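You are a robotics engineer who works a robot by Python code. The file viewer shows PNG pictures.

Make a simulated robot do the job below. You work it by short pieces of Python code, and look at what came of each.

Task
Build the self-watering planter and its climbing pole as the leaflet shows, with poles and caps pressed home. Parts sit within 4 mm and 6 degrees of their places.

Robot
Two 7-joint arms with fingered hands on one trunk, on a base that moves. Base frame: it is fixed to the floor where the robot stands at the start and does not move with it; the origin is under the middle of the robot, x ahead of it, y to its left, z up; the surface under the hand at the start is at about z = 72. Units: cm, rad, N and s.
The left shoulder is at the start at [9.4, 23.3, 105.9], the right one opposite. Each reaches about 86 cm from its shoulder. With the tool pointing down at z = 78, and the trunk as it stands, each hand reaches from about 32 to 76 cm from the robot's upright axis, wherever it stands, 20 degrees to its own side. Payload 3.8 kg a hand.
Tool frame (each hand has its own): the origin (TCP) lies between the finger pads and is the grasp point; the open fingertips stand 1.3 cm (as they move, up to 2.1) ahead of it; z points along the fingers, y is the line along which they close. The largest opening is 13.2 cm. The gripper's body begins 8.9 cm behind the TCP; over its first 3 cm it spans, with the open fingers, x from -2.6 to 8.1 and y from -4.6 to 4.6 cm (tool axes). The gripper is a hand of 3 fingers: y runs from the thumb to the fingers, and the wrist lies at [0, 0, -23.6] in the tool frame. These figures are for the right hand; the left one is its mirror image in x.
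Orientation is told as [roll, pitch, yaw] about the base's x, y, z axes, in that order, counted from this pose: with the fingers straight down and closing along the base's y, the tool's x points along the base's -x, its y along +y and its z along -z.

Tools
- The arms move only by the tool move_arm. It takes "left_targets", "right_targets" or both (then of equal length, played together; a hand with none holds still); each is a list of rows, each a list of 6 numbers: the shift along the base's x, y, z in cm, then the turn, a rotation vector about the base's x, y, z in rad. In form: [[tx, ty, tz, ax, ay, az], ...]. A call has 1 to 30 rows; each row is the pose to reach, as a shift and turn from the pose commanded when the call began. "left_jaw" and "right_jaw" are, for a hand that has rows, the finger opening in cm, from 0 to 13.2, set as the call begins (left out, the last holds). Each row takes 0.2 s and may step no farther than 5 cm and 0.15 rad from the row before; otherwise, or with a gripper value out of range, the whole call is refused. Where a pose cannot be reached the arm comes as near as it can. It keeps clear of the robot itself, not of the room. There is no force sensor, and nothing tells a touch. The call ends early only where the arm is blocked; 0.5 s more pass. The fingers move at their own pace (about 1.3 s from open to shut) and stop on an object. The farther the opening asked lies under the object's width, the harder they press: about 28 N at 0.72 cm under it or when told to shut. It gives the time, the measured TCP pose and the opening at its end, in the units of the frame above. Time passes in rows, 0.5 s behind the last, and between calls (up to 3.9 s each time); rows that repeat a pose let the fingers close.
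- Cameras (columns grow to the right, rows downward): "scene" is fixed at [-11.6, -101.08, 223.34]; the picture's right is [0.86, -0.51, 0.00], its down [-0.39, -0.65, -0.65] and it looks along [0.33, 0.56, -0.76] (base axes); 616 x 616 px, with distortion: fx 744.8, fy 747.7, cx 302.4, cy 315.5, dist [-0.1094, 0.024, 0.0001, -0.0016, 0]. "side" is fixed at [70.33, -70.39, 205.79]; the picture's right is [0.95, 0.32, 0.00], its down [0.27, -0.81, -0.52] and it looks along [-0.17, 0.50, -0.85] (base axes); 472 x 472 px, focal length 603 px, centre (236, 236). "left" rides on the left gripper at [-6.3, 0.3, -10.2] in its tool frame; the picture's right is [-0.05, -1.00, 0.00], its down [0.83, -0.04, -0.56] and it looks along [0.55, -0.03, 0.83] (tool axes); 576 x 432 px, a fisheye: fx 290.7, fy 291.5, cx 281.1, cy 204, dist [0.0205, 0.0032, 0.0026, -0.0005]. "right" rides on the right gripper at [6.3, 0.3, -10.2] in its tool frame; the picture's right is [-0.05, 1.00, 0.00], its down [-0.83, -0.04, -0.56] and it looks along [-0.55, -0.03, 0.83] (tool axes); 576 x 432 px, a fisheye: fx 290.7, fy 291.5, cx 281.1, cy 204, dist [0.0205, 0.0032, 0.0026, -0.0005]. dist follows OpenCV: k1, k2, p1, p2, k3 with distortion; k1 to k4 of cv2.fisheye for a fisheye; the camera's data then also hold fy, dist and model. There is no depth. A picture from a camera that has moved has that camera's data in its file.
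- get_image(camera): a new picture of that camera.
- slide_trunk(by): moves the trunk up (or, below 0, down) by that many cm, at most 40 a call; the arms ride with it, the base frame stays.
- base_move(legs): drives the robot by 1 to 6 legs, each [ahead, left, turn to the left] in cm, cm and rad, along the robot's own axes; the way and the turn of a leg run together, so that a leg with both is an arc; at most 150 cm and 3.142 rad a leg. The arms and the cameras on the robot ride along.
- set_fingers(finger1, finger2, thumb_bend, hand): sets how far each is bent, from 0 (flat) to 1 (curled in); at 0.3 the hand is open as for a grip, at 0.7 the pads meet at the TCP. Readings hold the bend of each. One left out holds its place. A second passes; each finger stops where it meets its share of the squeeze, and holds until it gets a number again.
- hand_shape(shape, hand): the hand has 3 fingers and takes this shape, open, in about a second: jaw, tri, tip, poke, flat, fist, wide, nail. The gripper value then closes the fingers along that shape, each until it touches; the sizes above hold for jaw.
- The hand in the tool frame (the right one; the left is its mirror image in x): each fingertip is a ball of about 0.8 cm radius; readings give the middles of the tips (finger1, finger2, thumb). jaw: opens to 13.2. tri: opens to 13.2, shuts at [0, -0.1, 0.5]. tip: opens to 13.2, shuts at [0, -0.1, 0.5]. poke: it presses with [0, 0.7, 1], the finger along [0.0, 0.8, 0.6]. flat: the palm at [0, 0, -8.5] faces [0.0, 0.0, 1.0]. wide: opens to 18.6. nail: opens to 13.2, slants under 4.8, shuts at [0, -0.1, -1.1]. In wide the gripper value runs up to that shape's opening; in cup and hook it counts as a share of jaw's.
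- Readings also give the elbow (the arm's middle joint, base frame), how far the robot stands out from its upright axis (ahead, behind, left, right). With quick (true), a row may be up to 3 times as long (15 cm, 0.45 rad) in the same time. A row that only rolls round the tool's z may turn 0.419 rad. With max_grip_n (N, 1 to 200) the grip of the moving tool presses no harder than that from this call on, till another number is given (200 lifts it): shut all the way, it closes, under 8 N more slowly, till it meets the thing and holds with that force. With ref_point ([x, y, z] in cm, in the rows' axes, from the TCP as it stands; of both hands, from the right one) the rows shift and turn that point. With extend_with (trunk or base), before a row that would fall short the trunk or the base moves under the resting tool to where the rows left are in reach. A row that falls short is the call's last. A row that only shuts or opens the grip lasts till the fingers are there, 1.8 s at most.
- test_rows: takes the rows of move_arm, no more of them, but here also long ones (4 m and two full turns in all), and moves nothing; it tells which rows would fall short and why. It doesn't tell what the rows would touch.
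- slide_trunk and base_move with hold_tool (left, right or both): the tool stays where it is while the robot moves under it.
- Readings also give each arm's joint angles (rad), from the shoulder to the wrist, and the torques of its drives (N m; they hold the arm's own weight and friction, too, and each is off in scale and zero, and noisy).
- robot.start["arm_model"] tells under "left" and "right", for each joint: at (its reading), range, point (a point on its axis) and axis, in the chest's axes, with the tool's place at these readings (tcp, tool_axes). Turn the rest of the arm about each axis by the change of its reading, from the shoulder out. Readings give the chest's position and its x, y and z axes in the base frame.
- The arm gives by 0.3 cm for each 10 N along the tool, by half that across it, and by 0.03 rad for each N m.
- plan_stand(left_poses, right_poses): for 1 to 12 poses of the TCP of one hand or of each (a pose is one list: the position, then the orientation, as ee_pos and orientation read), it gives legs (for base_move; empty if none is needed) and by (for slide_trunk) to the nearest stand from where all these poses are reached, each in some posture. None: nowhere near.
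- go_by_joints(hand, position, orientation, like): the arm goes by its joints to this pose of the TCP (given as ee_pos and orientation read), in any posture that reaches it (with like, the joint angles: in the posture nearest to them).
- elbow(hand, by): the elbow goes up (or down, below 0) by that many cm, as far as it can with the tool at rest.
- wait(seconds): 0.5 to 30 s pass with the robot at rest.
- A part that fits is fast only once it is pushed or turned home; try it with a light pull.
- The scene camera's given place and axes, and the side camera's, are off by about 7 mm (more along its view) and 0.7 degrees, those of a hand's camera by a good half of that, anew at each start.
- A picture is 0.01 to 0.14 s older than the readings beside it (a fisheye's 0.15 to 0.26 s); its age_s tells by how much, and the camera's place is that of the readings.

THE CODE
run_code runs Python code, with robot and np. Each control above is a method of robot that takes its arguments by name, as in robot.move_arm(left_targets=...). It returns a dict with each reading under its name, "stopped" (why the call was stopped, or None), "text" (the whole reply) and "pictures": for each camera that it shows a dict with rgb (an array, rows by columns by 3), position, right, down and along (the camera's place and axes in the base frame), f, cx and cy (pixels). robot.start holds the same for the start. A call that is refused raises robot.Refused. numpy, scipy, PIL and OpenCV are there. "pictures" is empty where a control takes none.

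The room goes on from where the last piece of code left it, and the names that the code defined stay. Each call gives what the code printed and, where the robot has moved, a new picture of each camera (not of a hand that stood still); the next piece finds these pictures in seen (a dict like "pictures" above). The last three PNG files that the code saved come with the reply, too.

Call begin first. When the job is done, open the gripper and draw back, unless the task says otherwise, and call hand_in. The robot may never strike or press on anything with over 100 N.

Request:
begin()

```text
The code runs in /workdir/runs/start0.
t: 0.0
left_ee_pos: [40.65, 16.73, 104.27]
left_orientation: [-0.002, 0.0, 0.003]
left_finger_gap: 13.18
left_shape: jaw
left_bend: [0.3, 0.3, 0.3]
left_fingertips: [[-1.26, 7.4, 0.45], [1.18, 7.44, 0.5], [0.04, -7.54, 0.39]]
left_joint angles: [2.211, 1.257, -0.956, 1.986, -1.063, 1.929, -0.194]
left_joint torques: [12.01, 2.28, 5.72, -1.85, 0.08, -0.01, 0.03]
left_elbow: [32.83, 43.18, 116.21]
right_ee_pos: [37.25, -23.44, 103.97]
right_orientation: [0.001, -0.002, -0.001]
right_finger_gap: 13.21
right_shape: jaw
right_bend: [0.3, 0.3, 0.3]
right_fingertips: [[1.19, 7.4, 0.49], [-1.26, 7.48, 0.51], [-0.05, -7.52, 0.46]]
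right_joint angles: [0.375, 2.443, 0.574, 2.005, -0.693, 1.475, 2.391]
right_joint torques: [6.07, 5.55, 3.67, -3.79, 0.1, 0.06, 0.01]
right_elbow: [15.44, -43.9, 128.08]
trunk travel left (down, up): [-35.0, 13.2]
robot x, y, heading: [-0.24, -0.24, -0.003]
stands out: [49.4, 28.0, 50.1, 51.6]
chest position: [4.6, 0.08, 104.89]
chest axes: [[0.874, 0.0, -0.4859], [0.0, 1.0, 0.0], [0.4859, 0.0, 0.874]]
at 0 s; pictures: scene, right, left, side
```

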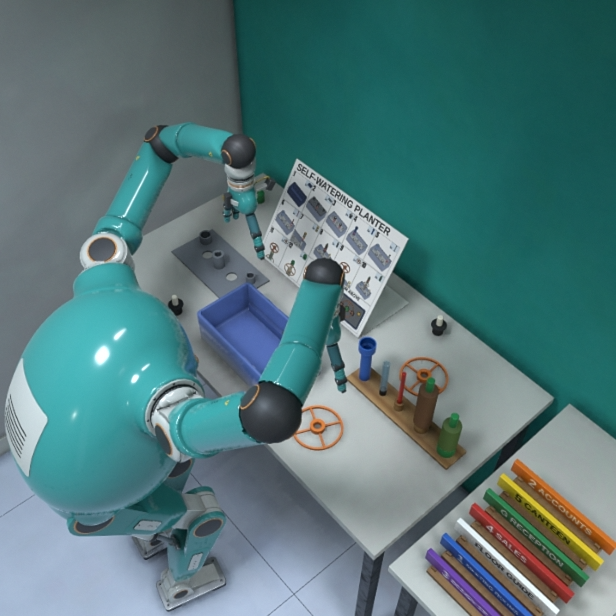

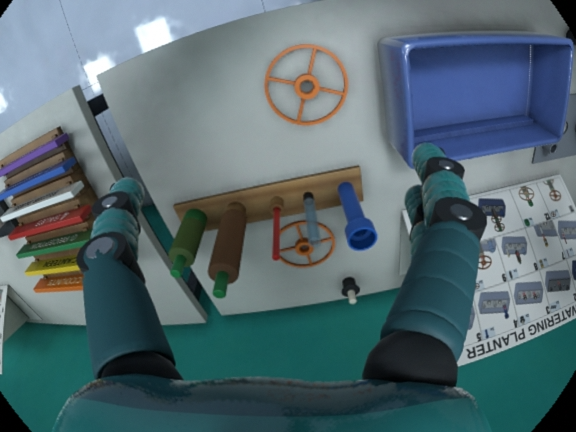

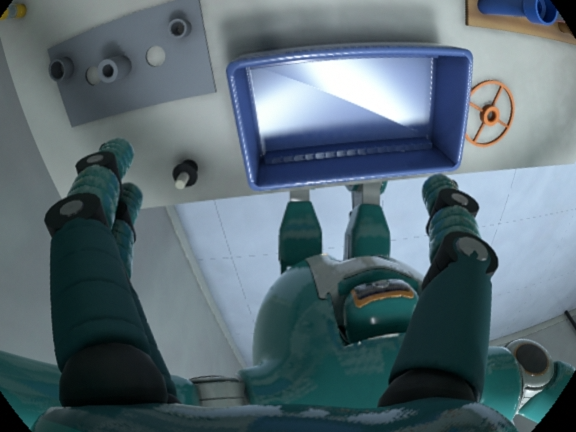

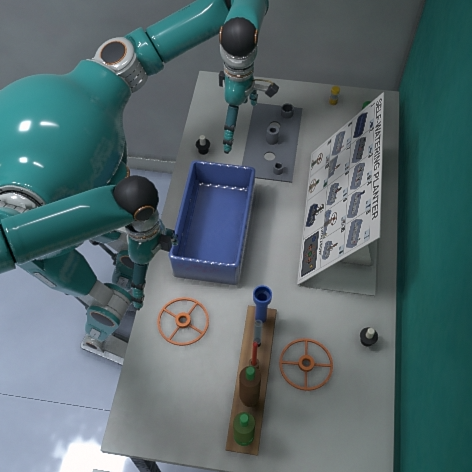

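```python
import numpy as np, cv2
from PIL import Image
print(robot.start.keys())
for k,v in robot.start['pictures'].items():
    print(k,{a:(b if a!='rgb' else b.shape) for a,b in v.items()})
print(robot.start['arm_model'])
def crop(p,box,s,name):
    im=Image.fromarray(p['rgb'] if isinstance(p,dict) else p).crop(box)
    im=im.resize((int(im.width*s),int(im.height*s)),Image.LANCZOS); im.save(name)
P=robot.start['pictures']
crop(P['scene'],(240,140,440,360),5,'a.png')
crop(P['side'],(170,60,410,300),4,'b.png')
crop(P['side'],(140,270,400,472),4,'c.png')
```

```text
dict_keys(['stopped', 'text', 't', 'left_ee_pos', 'left_orientation', 'left_finger_gap', 'left_shape', 'left_bend', 'left_fingertips', 'left_joint angles', 'left_joint torques', 'left_elbow', 'right_ee_pos', 'right_orientation', 'right_finger_gap', 'right_shape', 'right_bend', 'right_fingertips', 'right_joint angles', 'right_joint torques', 'right_elbow', 'trunk travel left (down, up)', 'robot x, y, heading', 'stands out', 'chest position', 'chest axes', 'pictures', 'arm_model'])
scene {'position': array([ -11.6 , -101.08,  223.34]), 'right': array([ 0.8599, -0.5104,  0.    ]), 'down': array([-0.3867, -0.6515, -0.6527]), 'along': array([ 0.3332,  0.5613, -0.7576]), 'f': 744.8, 'cx': 302.4, 'cy': 315.5, 'fy': 747.7, 'dist': array([-1.094e-01,  2.400e-02,  1.000e-04, -1.600e-03,  0.000e+00]), 'model': 'radial', 'age_s': 0.087, 'rgb': (616, 616, 3)}
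right {'position': array([ 30.83, -23.01, 114.07]), 'right': array([ 5.410e-02,  9.986e-01, -4.000e-04]), 'down': array([ 0.83  , -0.0448,  0.5561]), 'along': array([ 0.5553, -0.0305, -0.8311]), 'f': 290.7, 'cx': 281.1, 'cy': 204.0, 'fy': 291.5, 'dist': array([ 0.0205,  0.0032,  0.0026, -0.0005]), 'model': 'fisheye', 'age_s': 0.196, 'rgb': (432, 576, 3)}
left {'position': array([ 46.81,  17.26, 114.62]), 'right': array([ 5.390e-02, -9.986e-01,  1.000e-04]), 'down': array([-0.8297, -0.0448,  0.5564]), 'along': array([-0.5555, -0.0301, -0.831 ]), 'f': 290.7, 'cx': 281.1, 'cy': 204.0, 'fy': 291.5, 'dist': array([ 0.0205,  0.0032,  0.0026, -0.0005]), 'model': 'fisheye', 'age_s': 0.177, 'rgb': (432, 576, 3)}
side {'position': array([ 70.33, -70.39, 205.79]), 'right': array([0.9476, 0.3194, 0.    ]), 'down': array([ 0.2722, -0.8075, -0.5234]), 'along': array([-0.1672,  0.496 , -0.8521]), 'f': 603.0, 'cx': 236.0, 'cy': 236.0, 'age_s': 0.086, 'rgb': (472, 472, 3)}
{'left': {'at': [2.21151, 1.25751, -0.95557, 1.98584, -1.06273, 1.92911, -0.19426], 'range': [[-1.15192, 2.96706], [-0.40143, 2.56563], [-2.56563, 2.56563], [0.03491, 2.51327], [-2.86234, 2.86234], [-2.00713, 2.00713], [-3.00197, 3.00197]], 'point': [[2.0, 17.39, 0.0], [3.64, 23.33, 3.11], [8.1, 29.9, 8.63], [19.07, 43.15, 23.53], [20.44, 35.41, 29.66], [20.2, 16.83, 37.68], [22.87, 16.82, 32.87]], 'axis': [[0.0, -0.9553, -0.2955], [-0.5978, -0.2369, 0.7658], [-0.4614, -0.6796, -0.5704], [0.8665, -0.2072, -0.4541], [0.0118, 0.9181, -0.3963], [0.8575, 0.1945, 0.4763], [-0.4858, 0.0015, 0.8741]], 'slides': [False, False, False, False, False, False, False], 'tcp': [31.68, 16.8, 17.02], 'tool_axes': [[-0.8741, -0.0015, -0.4858], [-0.0006, 1.0, -0.0021], [0.4858, -0.0015, -0.8741]]}, 'right': {'at': [0.37472, 2.44416, 0.57421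, 2.00503, -0.69342, 1.47498, 2.39058], 'range': [[-1.15192, 2.96706], [-0.40143, 2.56563], [-2.56563, 2.56563], [0.03491, 2.51327], [-2.86234, 2.86234], [-2.00713, 2.00713], [-3.00197, 3.00197]], 'point': [[2.0, -17.39, 0.0], [2.75, -24.25, 0.14], [0.83, -30.57, 7.2], [-1.84, -43.84, 25.5], [4.49, -38.06, 30.58], [17.46, -23.35, 35.6], [20.14, -23.35, 30.8]], 'axis': [[0.0, -0.9553, 0.2955], [-0.9306, -0.1082, -0.3497], [-0.1986, -0.6534, 0.7305], [-0.7637, 0.5703, 0.3024], [0.6408, 0.7266, 0.248], [-0.6374, 0.6835, -0.3557], [0.4873, -0.0001, -0.8732]], 'slides': [False, False, False, False, False, False, False], 'tcp': [28.98, -23.35, 14.96], 'tool_axes': [[-0.8732, 0.0016, -0.4873], [0.0014, 1.0, 0.0007], [0.4873, -0.0001, -0.8732]]}}
at 0 s; pictures: a.png, b.png, c.png
```

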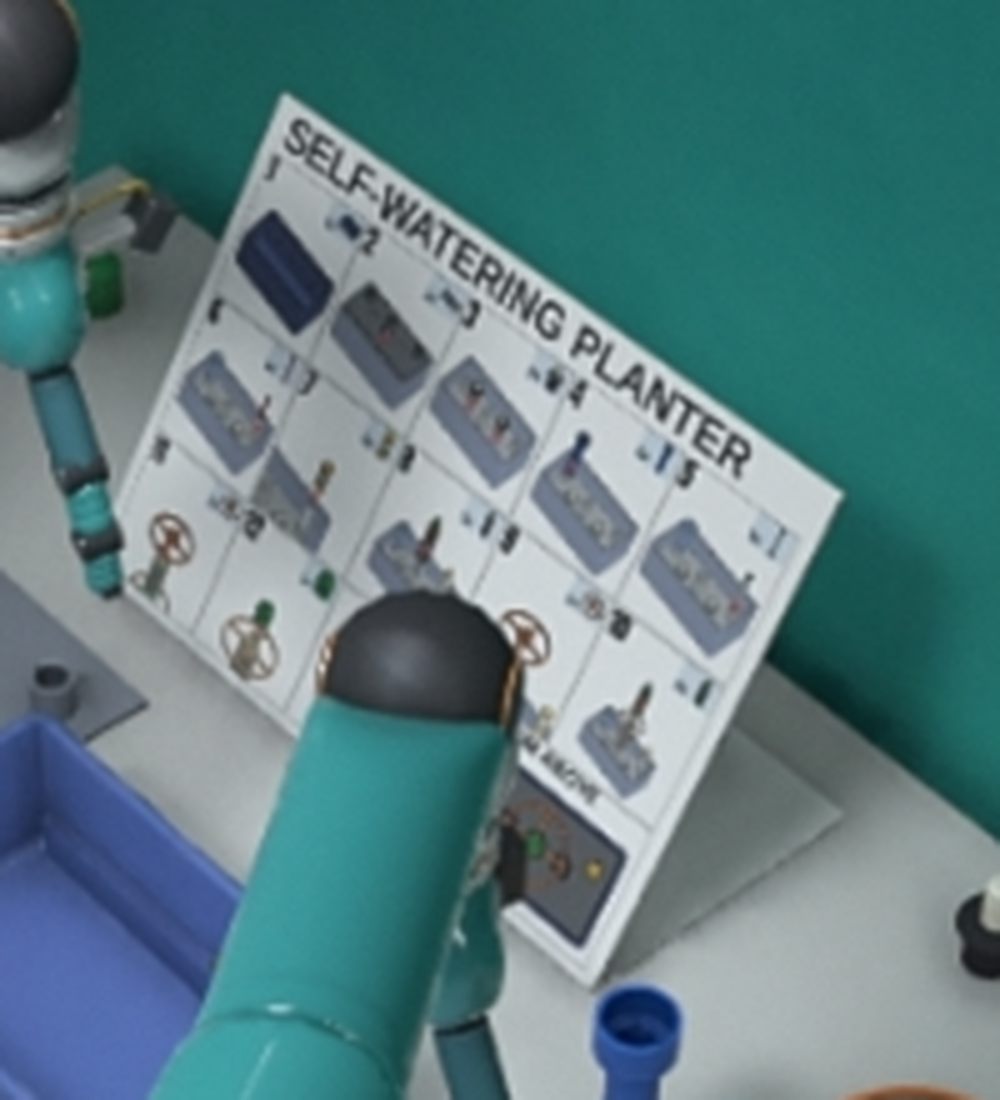

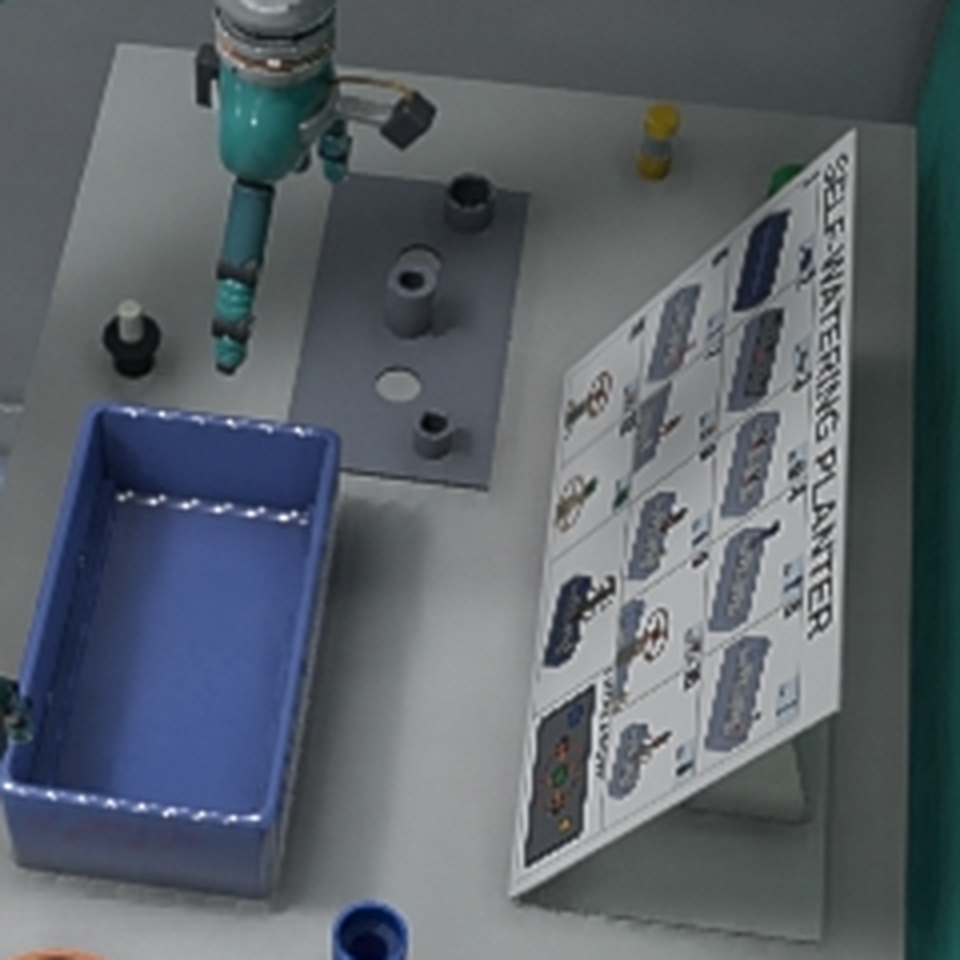

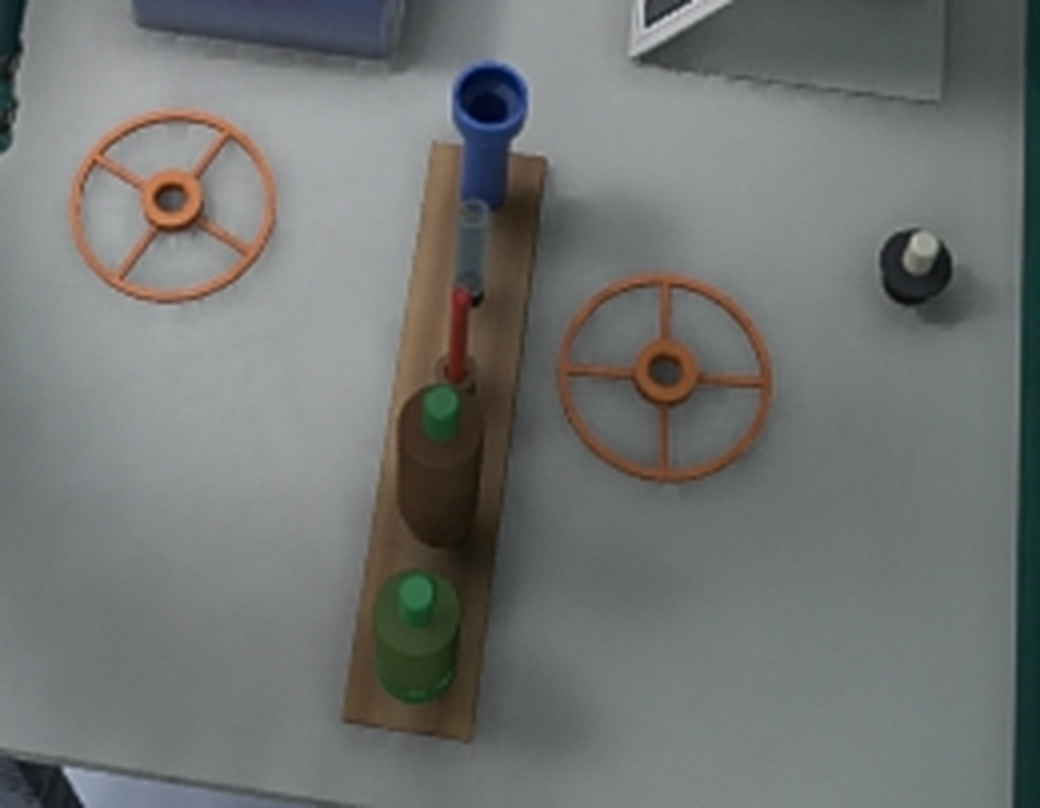

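```python
lib = r'''
import numpy as np, cv2
from PIL import Image, ImageDraw
from scipy.spatial.transform import Rotation as Rot
np.set_printoptions(precision=2,suppress=True,linewidth=150)
def Kof(p): return np.array([[p['f'],0,p['cx']],[0,p.get('fy',p['f']),p['cy']],[0,0,1.]])
def Rof(p): return np.array([p['right'],p['down'],p['along']],float)
def ray(p,uv):
    uv=np.array(uv,float).reshape(-1,1,2); K=Kof(p); m=p.get('model')
    if m=='fisheye': n=cv2.fisheye.undistortPoints(uv,K,np.array(p['dist'],float))
    elif m=='radial': n=cv2.undistortPoints(uv,K,np.array(p['dist'],float))
    else: n=cv2.undistortPoints(uv,K,None)
    n=n.reshape(-1,2); d=np.c_[n,np.ones(len(n))]@Rof(p); d/=np.linalg.norm(d,axis=1)[:,None]
    return d if len(d)>1 else d[0]
def proj(p,X):
    X=np.array(X,float); one=X.ndim==1; X=X.reshape(-1,3); c=(X-p['position'])@Rof(p).T; m=p.get('model'); K=Kof(p)
    if m=='fisheye':
        r=np.hypot(c[:,0],c[:,1]); th=np.arctan2(r,c[:,2]); k=p['dist']
        td=th*(1+k[0]*th**2+k[1]*th**4+k[2]*th**6+k[3]*th**8); s=td/np.maximum(r,1e-9)
        uv=np.c_[K[0,0]*c[:,0]*s+K[0,2],K[1,1]*c[:,1]*s+K[1,2]]
    else:
        uv=cv2.projectPoints(c.reshape(-1,1,3),np.zeros(3),np.zeros(3),K,np.array(p['dist'],float) if m=='radial' else None)[0].reshape(-1,2)
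    return uv[0] if one else uv
def onz(p,uv,z):
    d=ray(p,uv); o=np.array(p['position'],float)
    if d.ndim==1: return o+d*(z-o[2])/d[2]
    return o+d*((z-o[2])/d[:,2])[:,None]
def tri(*obs):
    A=np.zeros((3,3)); b=np.zeros(3)
    for p,uv in obs:
        d=ray(p,uv); M=np.eye(3)-np.outer(d,d); A+=M; b+=M@p['position']
    X=np.linalg.solve(A,b)
    return X,np.array([np.linalg.norm(proj(p,X)-np.array(uv)) for p,uv in obs])
def crop(p,box,s,name,grid=0):
    im=Image.fromarray(p['rgb'] if isinstance(p,dict) else p).crop(box)
    im=im.resize((int(im.width*s),int(im.height*s)),Image.LANCZOS)
    if grid:
        d=ImageDraw.Draw(im)
        for u in range(-(-box[0]//grid)*grid,box[2],grid):
            x=(u+.5-box[0])*s; d.line([x,0,x,8],fill=(255,255,0)); d.text((x+2,8),str(u),fill=(255,255,0))
        for v in range(-(-box[1]//grid)*grid,box[3],grid):
            y=(v+.5-box[1])*s; d.line([0,y,8,y],fill=(255,255,0)); d.text((10,y-5),str(v),fill=(255,255,0))
    if name: im.save(name)
    return im
R0=np.diag([-1.,1,-1])
def ori2R(o): return Rot.from_euler('xyz',o).as_matrix()@R0
def R2ori(R): return Rot.from_matrix(R@R0.T).as_euler('xyz')
def rect(p,centre,fov_w,fov_h,npx=1000,up=(0,0,1)):
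    """virtual pinhole look at centre; window fov_w x fov_h cm at that distance"""
    o=np.array(p['position']); a=np.array(centre,float)-o; D=np.linalg.norm(a); a/=D
    r=np.cross(a,np.array(up,float)); r/=np.linalg.norm(r); dn=np.cross(a,r)
    return plane(p,centre,r,dn,fov_w,fov_h,npx)
def plane(p,c,r,dn,w,h,npx=1000):
    s=npx/max(w,h); W=int(w*s); H=int(h*s)
    uu,vv=np.meshgrid((np.arange(W)-W/2+.5)/s,(np.arange(H)-H/2+.5)/s)
    X=np.array(c,float)+uu[...,None]*np.array(r,float)+vv[...,None]*np.array(dn,float)
    uv=proj(p,X.reshape(-1,3)).reshape(H,W,2).astype(np.float32)
    return cv2.remap(p['rgb'],uv[...,0],uv[...,1],cv2.INTER_CUBIC)
def save(a,name): Image.fromarray(a).save(name)
'''
open('lib.py','w').write(lib); exec(lib)
S=P['scene'];D=P['side'];R=P['right'];L=P['left']
for n,a,b in [('TL',(297,159),(384,93)),('TR',(408.5,239),(379.5,237.5)),('BR',(358,337),(298,284)),('BL',(263,258),(311,154)),
  ('ring1',(318,426),(183.5,320)),('ring2',(424,375),(306,363)),('fill',(368,343),(262.5,295)),('wick2',(441,318),(371,331)),('wick1',(174,297),(202.5,137)),
  ('pole1',(431,380),(250,370)),('pole2',(455,416),(244,417)),('tableNR',(373,557),(100,452))]:
    print(n,*tri((S,a),(D,b)))
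```

```text
TL [70.52 40.75 99.06] [2.97 3.36]
TR [77.82 -0.11 99.08] [3.5  4.06]
BR [63.37 -2.2  72.72] [3.41 3.58]
BL [56.01 36.67 73.43] [6.41 6.59]
ring1 [ 40.14 -20.12  72.76] [3.6  3.58]
ring2 [ 70.56 -21.25  73.18] [3.44 3.79]
fill [ 57.45 -14.24  86.64] [2.78 2.97]
wick2 [ 82.5  -11.4   78.27] [3.96 4.52]
wick1 [26.49 30.46 78.03] [3.05 2.91]
pole1 [ 60.62 -33.21  92.26] [3.67 4.14]
pole2 [ 62.02 -40.99  87.25] [4.2  4.81]
tableNR [ 33.73 -53.48  70.76] [2.93 3.01]
at 0 s; pictures: none, as the robot has not moved
```

```python
import time
lib2 = r'''
ST={'r':robot.start}
def upd(r):
    ST['r']=r
    if r.get('stopped'): print('STOPPED:',r['stopped'])
    return r
def pose(h):
    r=ST['r']; return np.array(r[h+'_ee_pos'],float),ori2R(r[h+'_orientation'])
def Rz(a): return Rot.from_rotvec([0,0,a]).as_matrix()
def Ry(a): return Rot.from_rotvec([0,a,0]).as_matrix()
def Rx(a): return Rot.from_rotvec([a,0,0]).as_matrix()
def mkrows(p0,Ra,p1,Rb,step=3.0,astep=0.12,nmin=1,via_rot=None):
    rv=Rot.from_matrix(Rb@Ra.T).as_rotvec() if via_rot is None else np.array(via_rot,float)
    d=np.array(p1,float)-p0
    n=max(nmin,int(np.ceil(np.linalg.norm(d)/step)),int(np.ceil(np.linalg.norm(rv)/astep)))
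    return [list(d*k/n)+list(rv*k/n) for k in range(1,n+1)]
def stat(h):
    r=ST['r']; print(h,'pos',r[h+'_ee_pos'],'ori',r[h+'_orientation'],'gap',r[h+'_finger_gap'],'q',r[h+'_joint angles'],'elb',r[h+'_elbow'],'t',r['t'])
def test(h,p1,Rb,via_rot=None):
    p0,Ra=pose(h); rows=mkrows(p0,Ra,p1,Rb,step=8,astep=0.3,via_rot=via_rot)
    r=robot.test_rows(**{h+'_targets':rows}); print(r['text']); return r
'''
open('lib2.py','w').write(lib2); exec(lib2)
for s in (1,-1):
    test('left',[40,18,104],R0,via_rot=[0,0,s*3.1])
r=robot.get_image(camera='side'); print(r.keys()); print(r['text'])
```

```text
every row is in reach
left fingertips at the last pose, as now bent (base frame): [[38.5, 10.7, 103.6], [40.9, 10.6, 103.6], [40.3, 25.6, 103.7]]
left hand would fall short: row 11 (row 11: joint 6, 7 at its end (1 is at the shoulder); short by 0.2 cm and 0.244 rad; another posture of the arm reaches the last pose; with extend_with the robot looks for a place from which the rows are in reach)
left fingertips at the last pose, as now bent (base frame): [[39.1, 10.6, 103.6], [41.5, 10.7, 103.6], [39.7, 25.6, 103.7]]
dict_keys(['stopped', 'text', 'taken', 'pictures'])
taken
at 0 s; pictures: scene, side
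```

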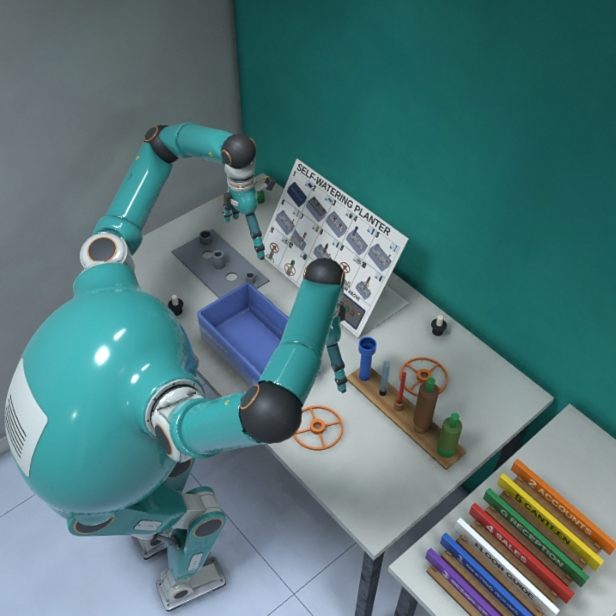

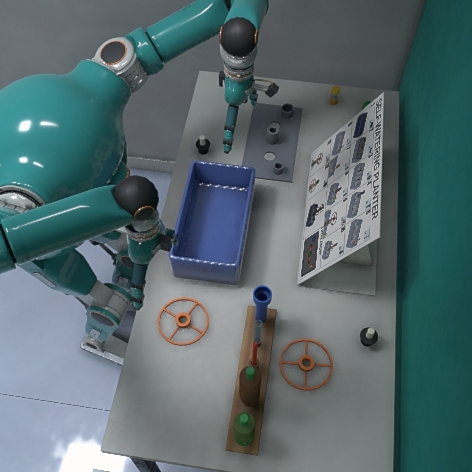

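```python
lib3 = r'''
CMD={h:pose(h) for h in ('left','right')}
LOG=[]
def sync(h=None):
    for k in ([h] if h else ['left','right']): CMD[k]=pose(k)
def rows_do(h,rows,jaw=None,quiet=False,**kw):
    r=None
    for i in range(0,len(rows),30):
        ch=rows[i:i+30]
        if i:
            b=np.array(rows[i-1]); Rb=Rot.from_rotvec(b[3:])
            ch=[list(np.array(x[:3])-b[:3])+list((Rot.from_rotvec(x[3:])*Rb.inv()).as_rotvec()) for x in ch]
        a={h+'_targets':[[float(v) for v in x] for x in ch]}
        if jaw is not None and i==0: a[h+'_jaw']=float(jaw)
        r=upd(robot.move_arm(**a,**kw))
        p,R=CMD[h]; l=np.array(ch[-1]); CMD[h]=(p+l[:3],Rot.from_rotvec(l[3:]).as_matrix()@R)
        for c,v in r['pictures'].items(): PIC[c]=v
        if r.get('stopped') or 'short' in r['text']:
            print(r['text'][:600]); sync(h); break
    p,R=pose(h); e=p-CMD[h][0]; ea=Rot.from_matrix(R@CMD[h][1].T).as_rotvec()
    if not quiet: print(h,'at',p,'err',e,'aerr',np.round(ea*57.3,1),'gap',r[h+'_finger_gap'],'t',r['t'])
    return r
PIC={}
def go(h,p=None,R=None,jaw=None,step=3.0,astep=0.12,nmin=1,via_rot=None,hold=0,quiet=False,**kw):
    p0,Ra=CMD[h]
    if p is None: p=p0
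    if R is None: R=Ra
    rows=mkrows(p0,Ra,p,R,step,astep,nmin,via_rot); rows+= [rows[-1]]*hold
    return rows_do(h,rows,jaw,quiet,**kw)
def by(h,d,**kw): return go(h,CMD[h][0]+np.array(d,float),**kw)
def snap(c):
    p=robot.get_image(camera=c)['pictures'][c]; PIC[c]=p; return p
def joints():
    for h in ('left','right'): print(h,ST['r'][h+'_joint angles'],'elb',ST['r'][h+'_elbow'])
'''
open('lib3.py','w').write(lib3); exec(lib3)
r=go('left',[40,20,104],Rz(3.1)@R0,via_rot=[0,0,3.1]); print(r['text']); print(r['pictures'].keys())
```

```text
left at [ 40.07  20.14 104.22] err [0.07 0.14 0.22] aerr [-0.  -0.1  0.2] gap 13.18 t 5.6
t: 5.6
left_ee_pos: [40.07, 20.14, 104.22]
left_orientation: [-0.002, 0.002, 3.106]
left_finger_gap: 13.18
left_shape: jaw
left_bend: [0.3, 0.3, 0.3]
left_fingertips: [[-1.26, 7.4, 0.45], [1.18, 7.44, 0.5], [0.04, -7.54, 0.39]]
left_joint angles: [2.62, 1.449, -1.499, 2.037, -0.969, 1.726, 2.707]
left_joint torques: [10.12, -1.27, 5.35, -2.92, 0.13, 0.0, 0.05]
left_elbow: [26.41, 45.92, 121.62]
right_ee_pos: [37.25, -23.44, 103.97]
right_orientation: [0.001, -0.002, -0.001]
right_finger_gap: 13.21
right_shape: jaw
right_bend: [0.3, 0.3, 0.3]
right_fingertips: [[1.19, 7.4, 0.49], [-1.26, 7.48, 0.51], [-0.05, -7.52, 0.46]]
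right_joint angles: [0.38, 2.443, 0.576, 2.002, -0.691, 1.48, 2.391]
right_joint torques: [5.76, 5.55, 3.69, -3.71, 0.1, 0.07, 0.02]
right_elbow: [15.44, -44.05, 127.74]
left joints allow a turn about the tool's z of: [5.76, -0.349]
trunk travel left (down, up): [-35.0, 13.2]
robot x, y, heading: [-0.24, -0.24, -0.003]
stands out: [44.7, 28.0, 52.7, 51.6]
chest position: [4.77, 0.04, 104.76]
chest axes: [[0.8729, 0.0, -0.4879], [0.0, 1.0, 0.0], [0.4879, 0.0, 0.8729]]
dict_keys([])
at 6 s; pictures: scene, left, side
```

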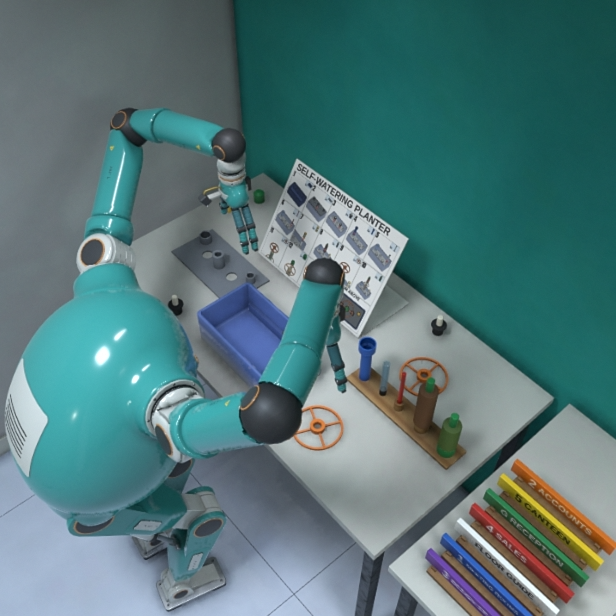

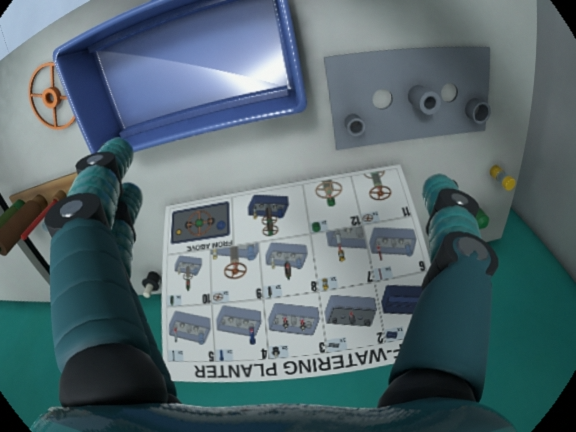

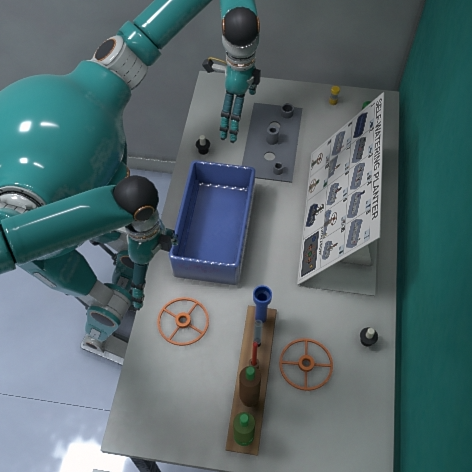

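```python
TL=np.array([70.5,40.7,99.0]);TR=np.array([77.8,-0.1,99.0]);BR=np.array([63.4,-2.5,72.7]);BL=np.array([56.1,38.3,72.7])
eu=(TR-TL)/np.linalg.norm(TR-TL); ev=(BL-TL); Hh=np.linalg.norm(ev); ev/=Hh; ev-=eu*(ev@eu); nn=np.cross(ev,eu); Wd=np.linalg.norm(TR-TL)
print(eu,ev,nn,Wd,Hh)
RL=Rz(0.1)@Ry(-0.40)@Rz(np.pi)@R0
def leafpose(u,v,D,R=RL,h='left'):
    c=TL+eu*u+ev*v; s=-1 if h=='left' else 1
    al=R@np.array([-s*.55,-.03,.83]); cam=c-al*D
    return cam-R@np.array([s*6.3,.3,-10.2]),c
p,c=leafpose(Wd/2,Hh/2,27); print(p)
test('left',p,RL)
```

```text
[ 0.18 -0.98  0.  ] [-0.48 -0.09 -0.87] [-0.86 -0.15  0.49] 41.44791912750265 30.080059840366008
[54.45 17.25 93.77]
every row is in reach
left fingertips at the last pose, as now bent (base frame): [[54.2, 9.7, 92.7], [56.4, 9.9, 93.7], [53.8, 24.7, 93.3]]
at 6 s; pictures: scene, side
```

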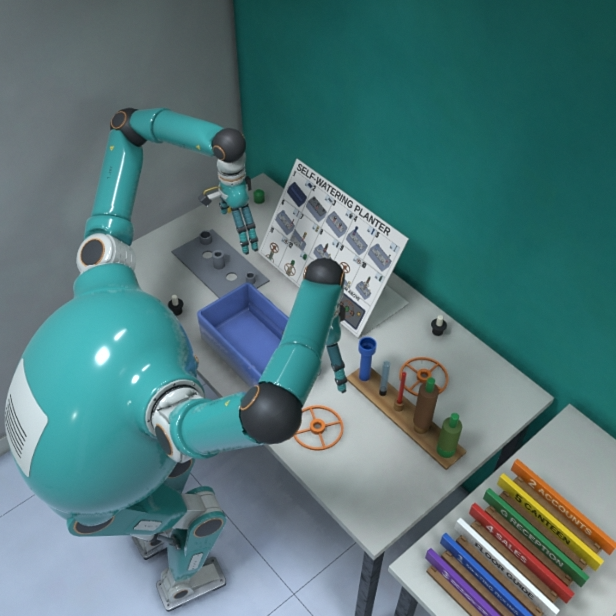

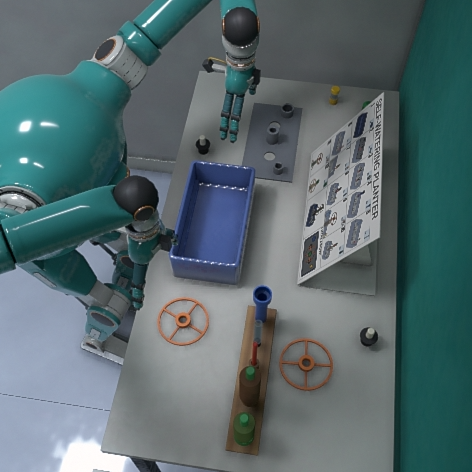

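```python
go('left',p,RL); a=snap('left'); V0=a
save(plane(a,TL+eu*Wd/2+ev*Hh/2,eu,ev,Wd+3,Hh+3,1400),'a.png')
```

```text
left at [54.32 17.41 93.96] err [-0.13  0.16  0.19] aerr [ 0.2  0.  -0.3] gap 13.18 t 7.3
at 7 s; pictures: scene, left, side, a.png
```

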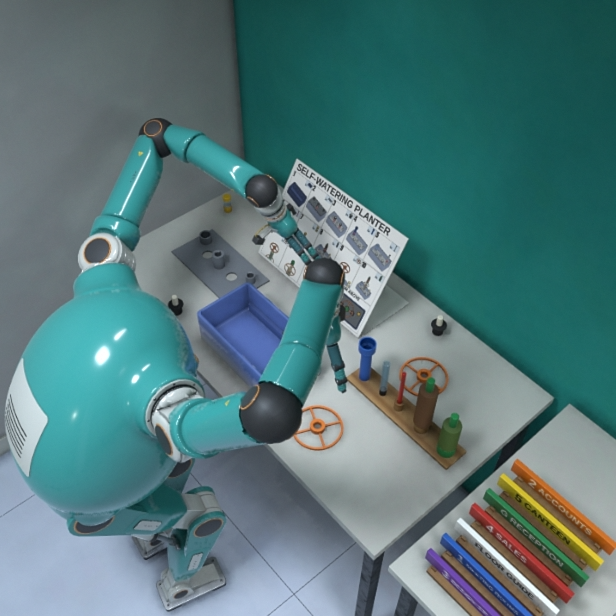

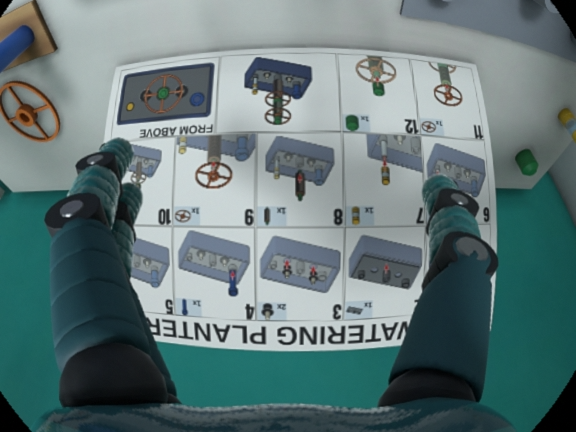

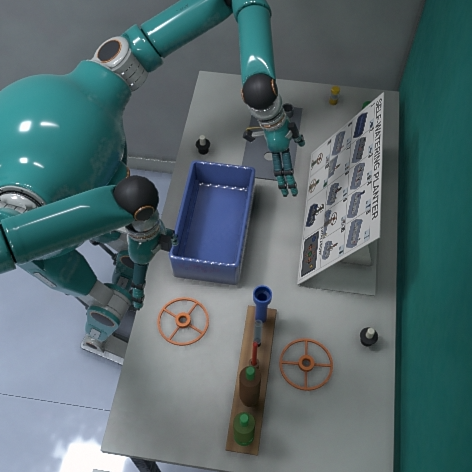

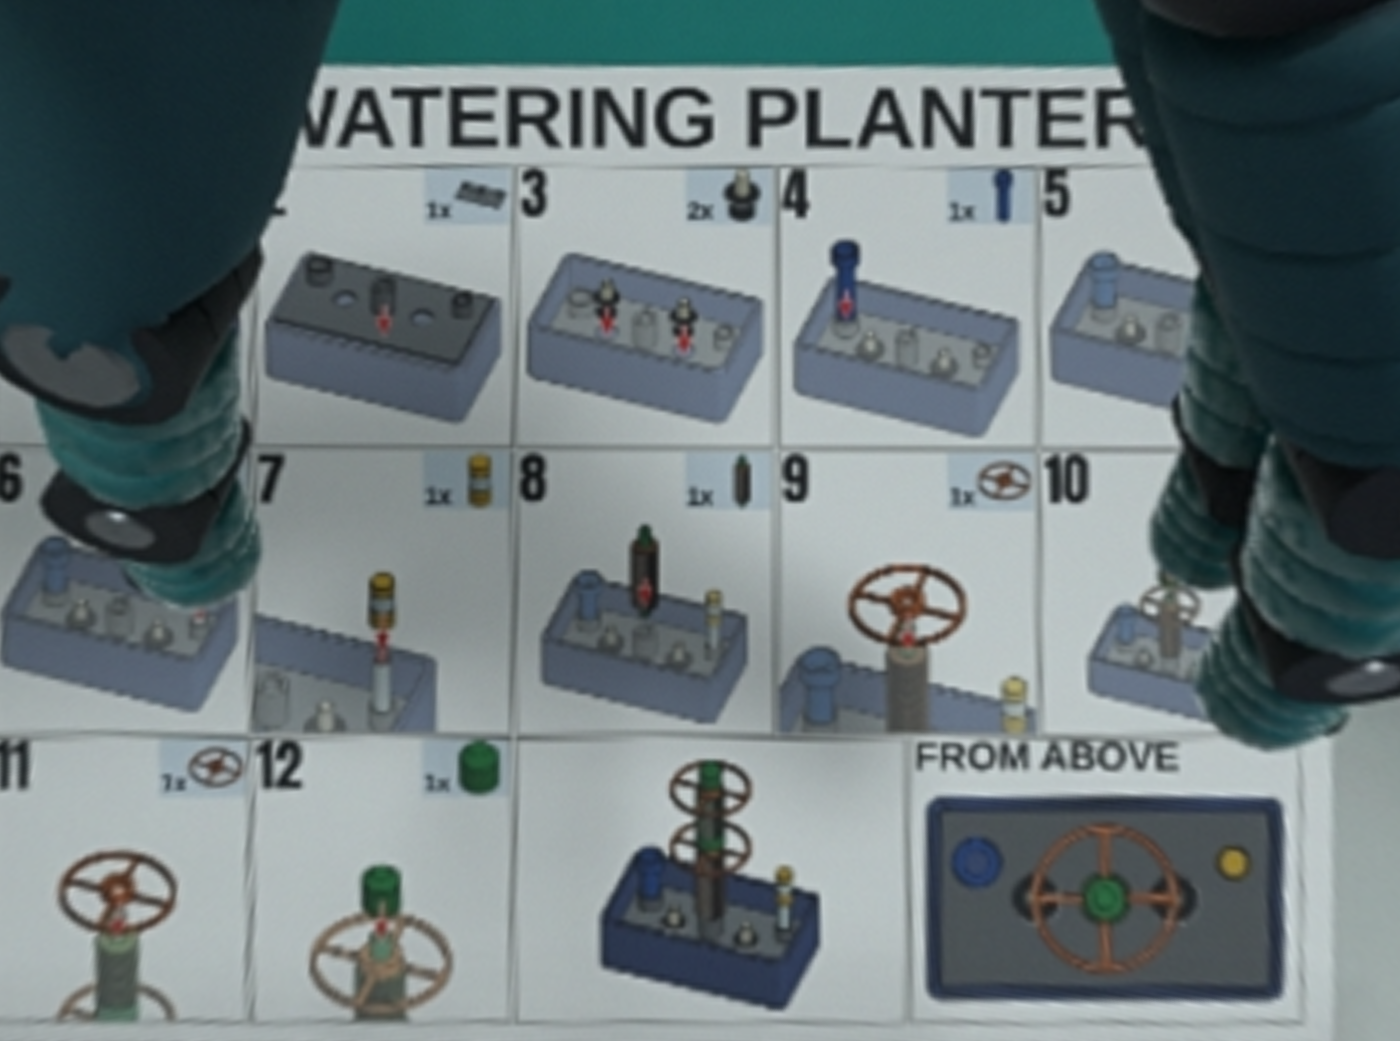

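```python
VL={}
for key,(u,v) in {'t1':(6,8),'t2':(19,8),'t3':(33,8),'m3':(33,16),'m2':(19,16),'m1':(6,16)}.items():
    p,c=leafpose(u,v,19.5)
    go('left',p,RL,quiet=True); VL[key]=(snap('left'),c)
def pan(k,w=17,h=11,n=1000): return plane(VL[k][0],VL[k][1]+nn*0.8,eu,ev,w,h,n)
for i,row in enumerate((('t1','t2'),('t3','m1'),('m2','m3'))):
    save(np.vstack([pan(k,n=1100) for k in row]),f'p{i}.png')
```

```text
at 16 s; pictures: scene, left, side, p0.png, p1.png, p2.png
```

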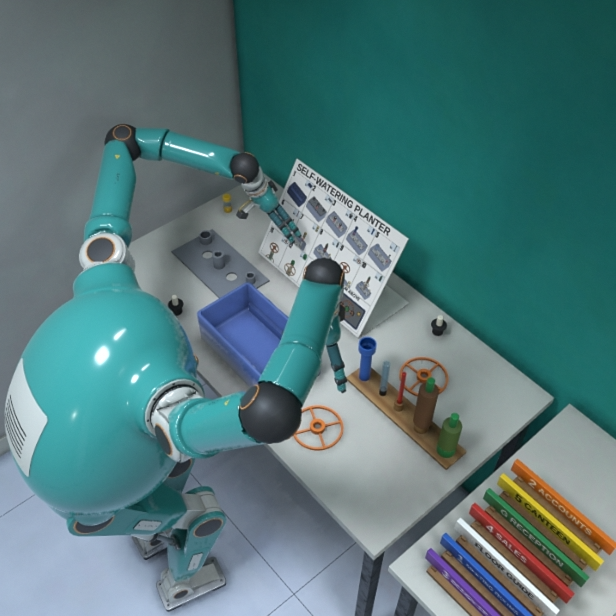

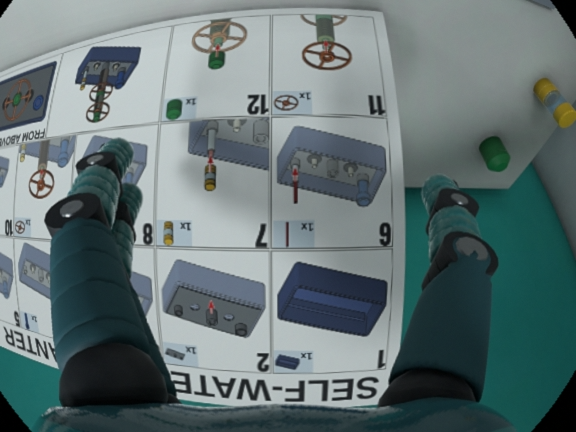

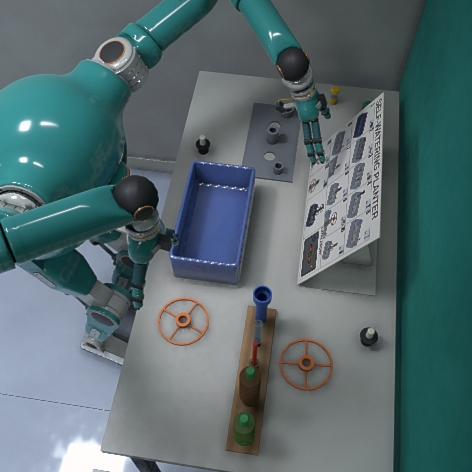

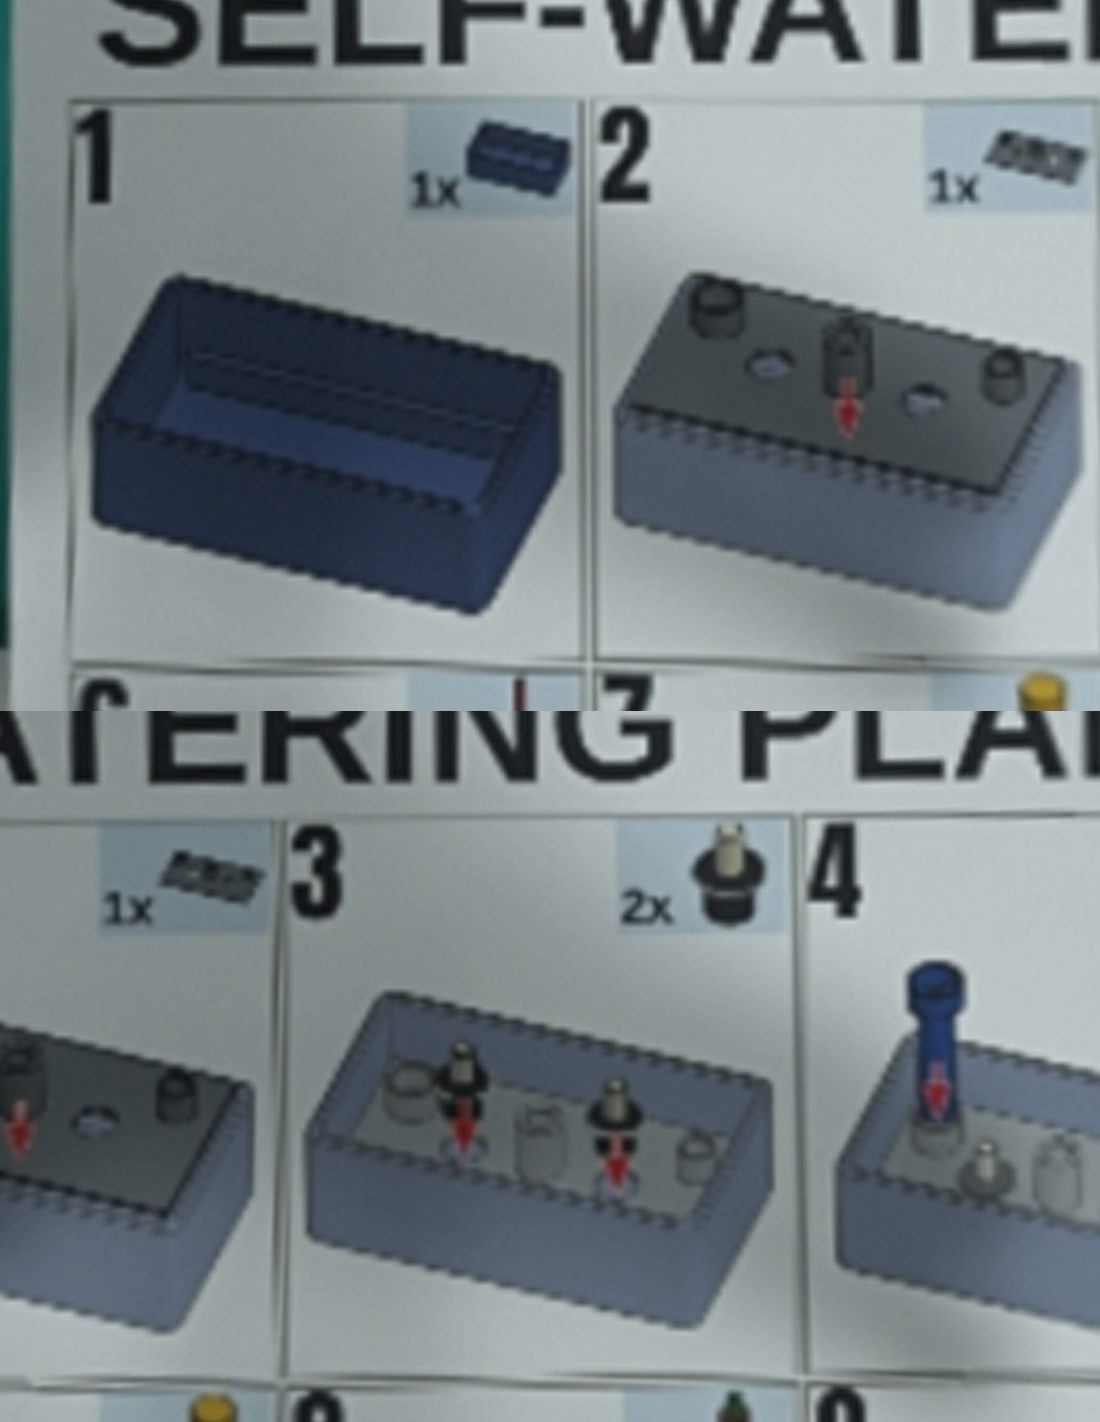

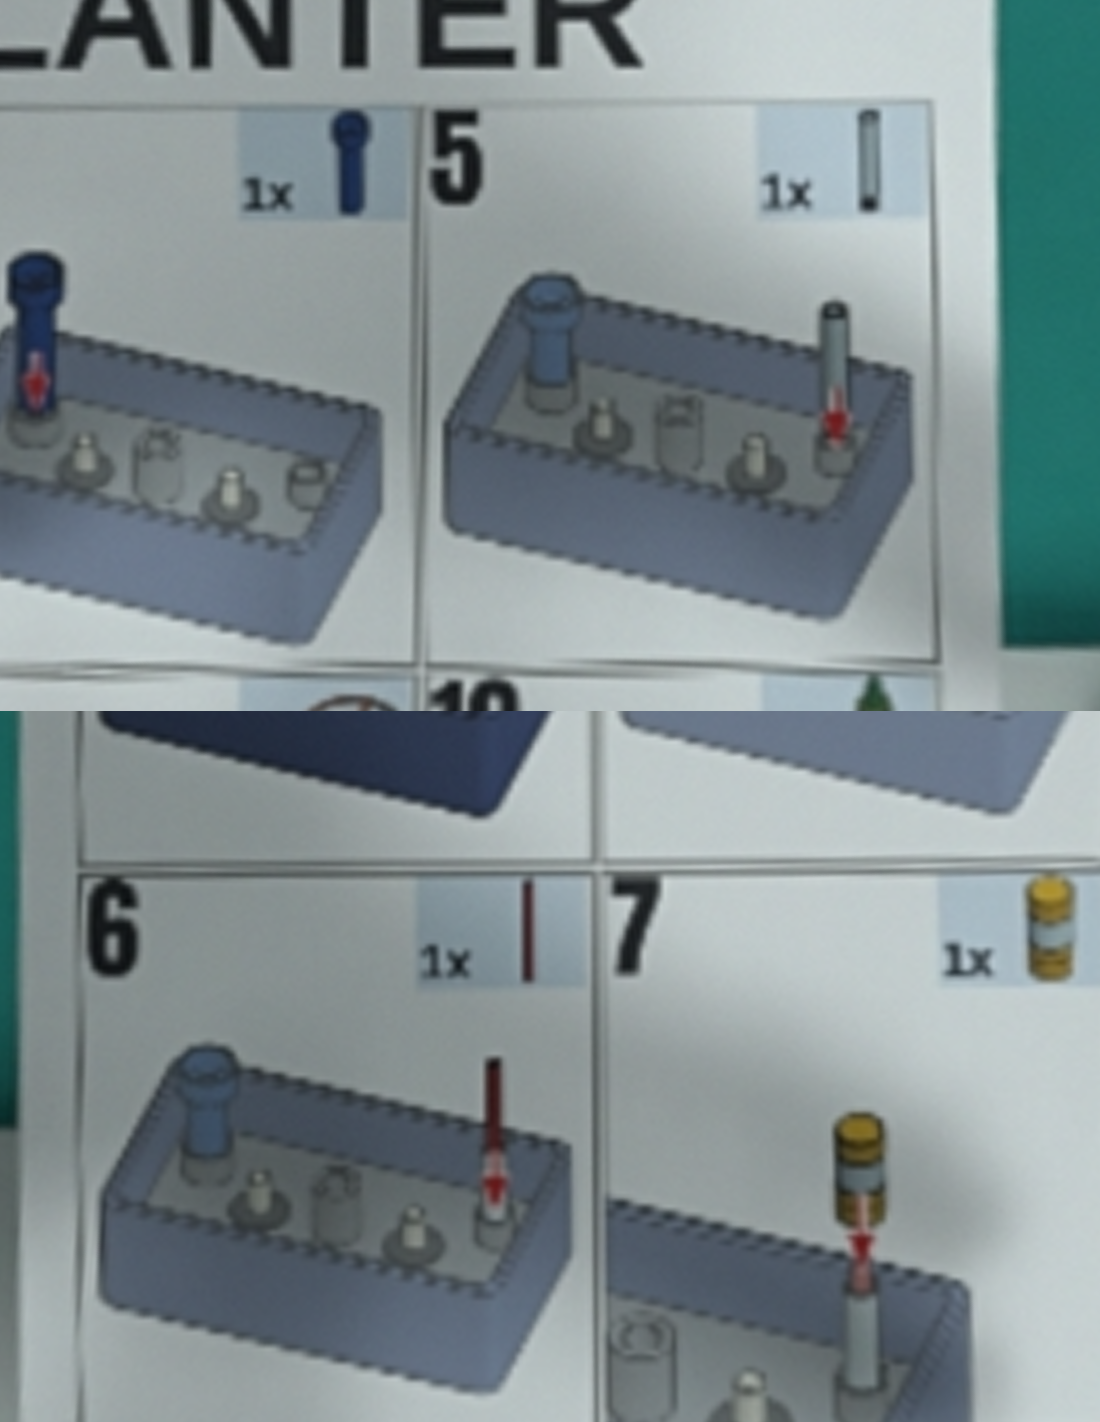

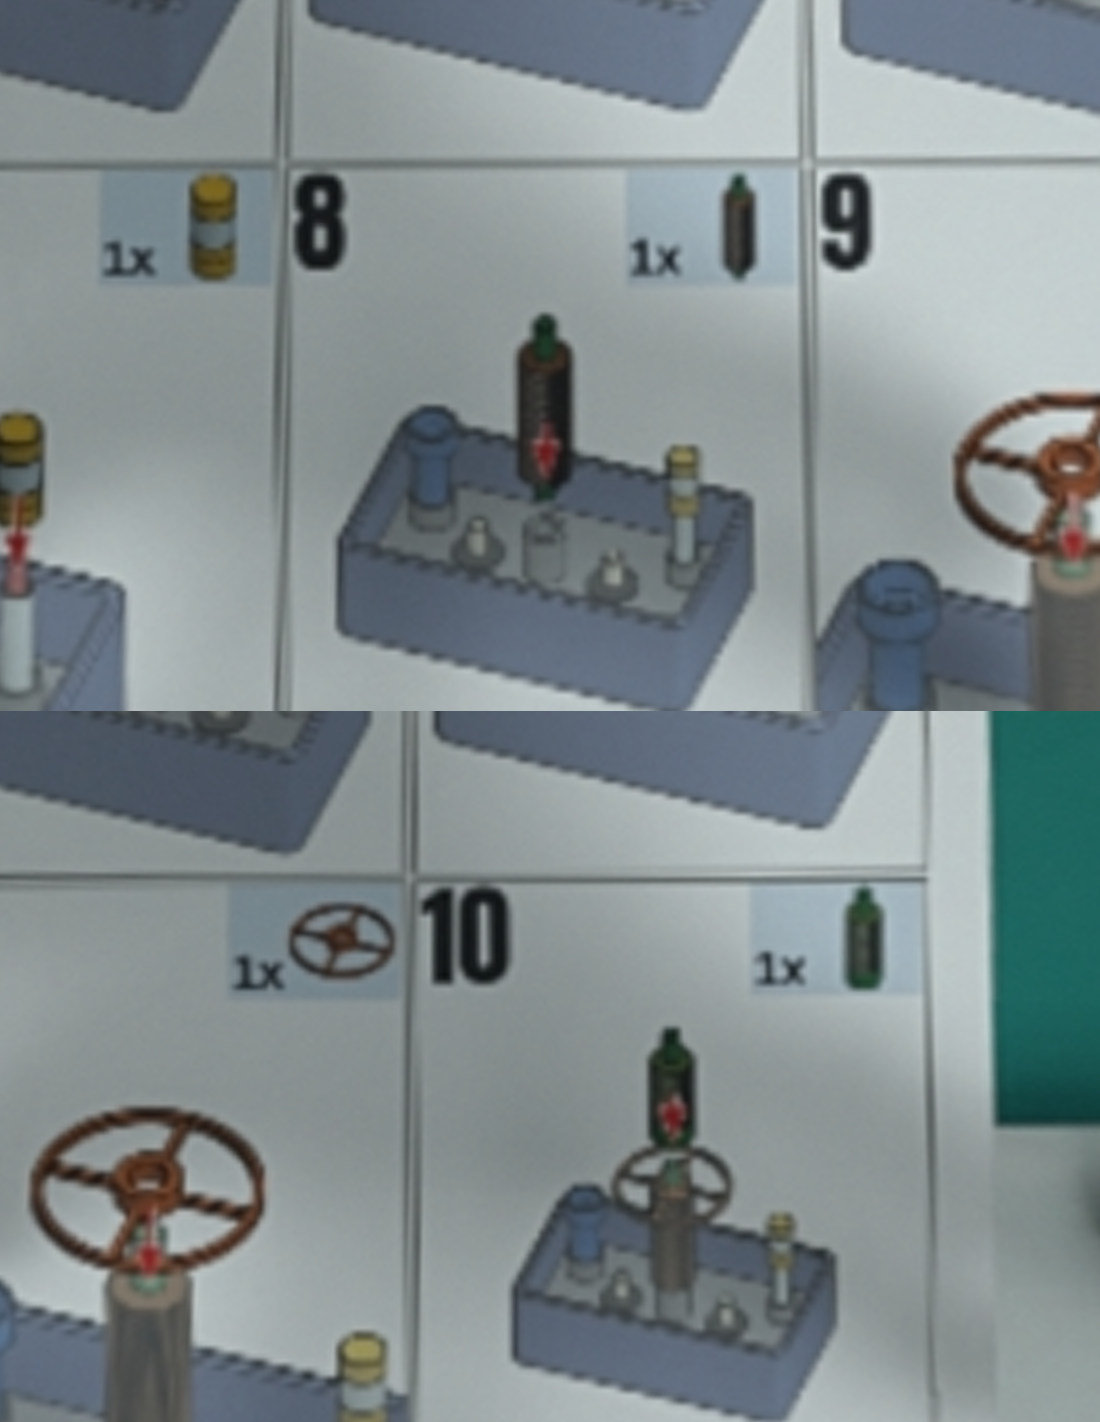

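```python
ims=[plane(VL[k][0],VL[k][1]+nn*0.8+ev*9.5,eu,ev,17,10,1000) for k in ('m1','m2','m3')]
save(np.vstack(ims),'a.png')
```

```text
at 16 s; pictures: a.png
```

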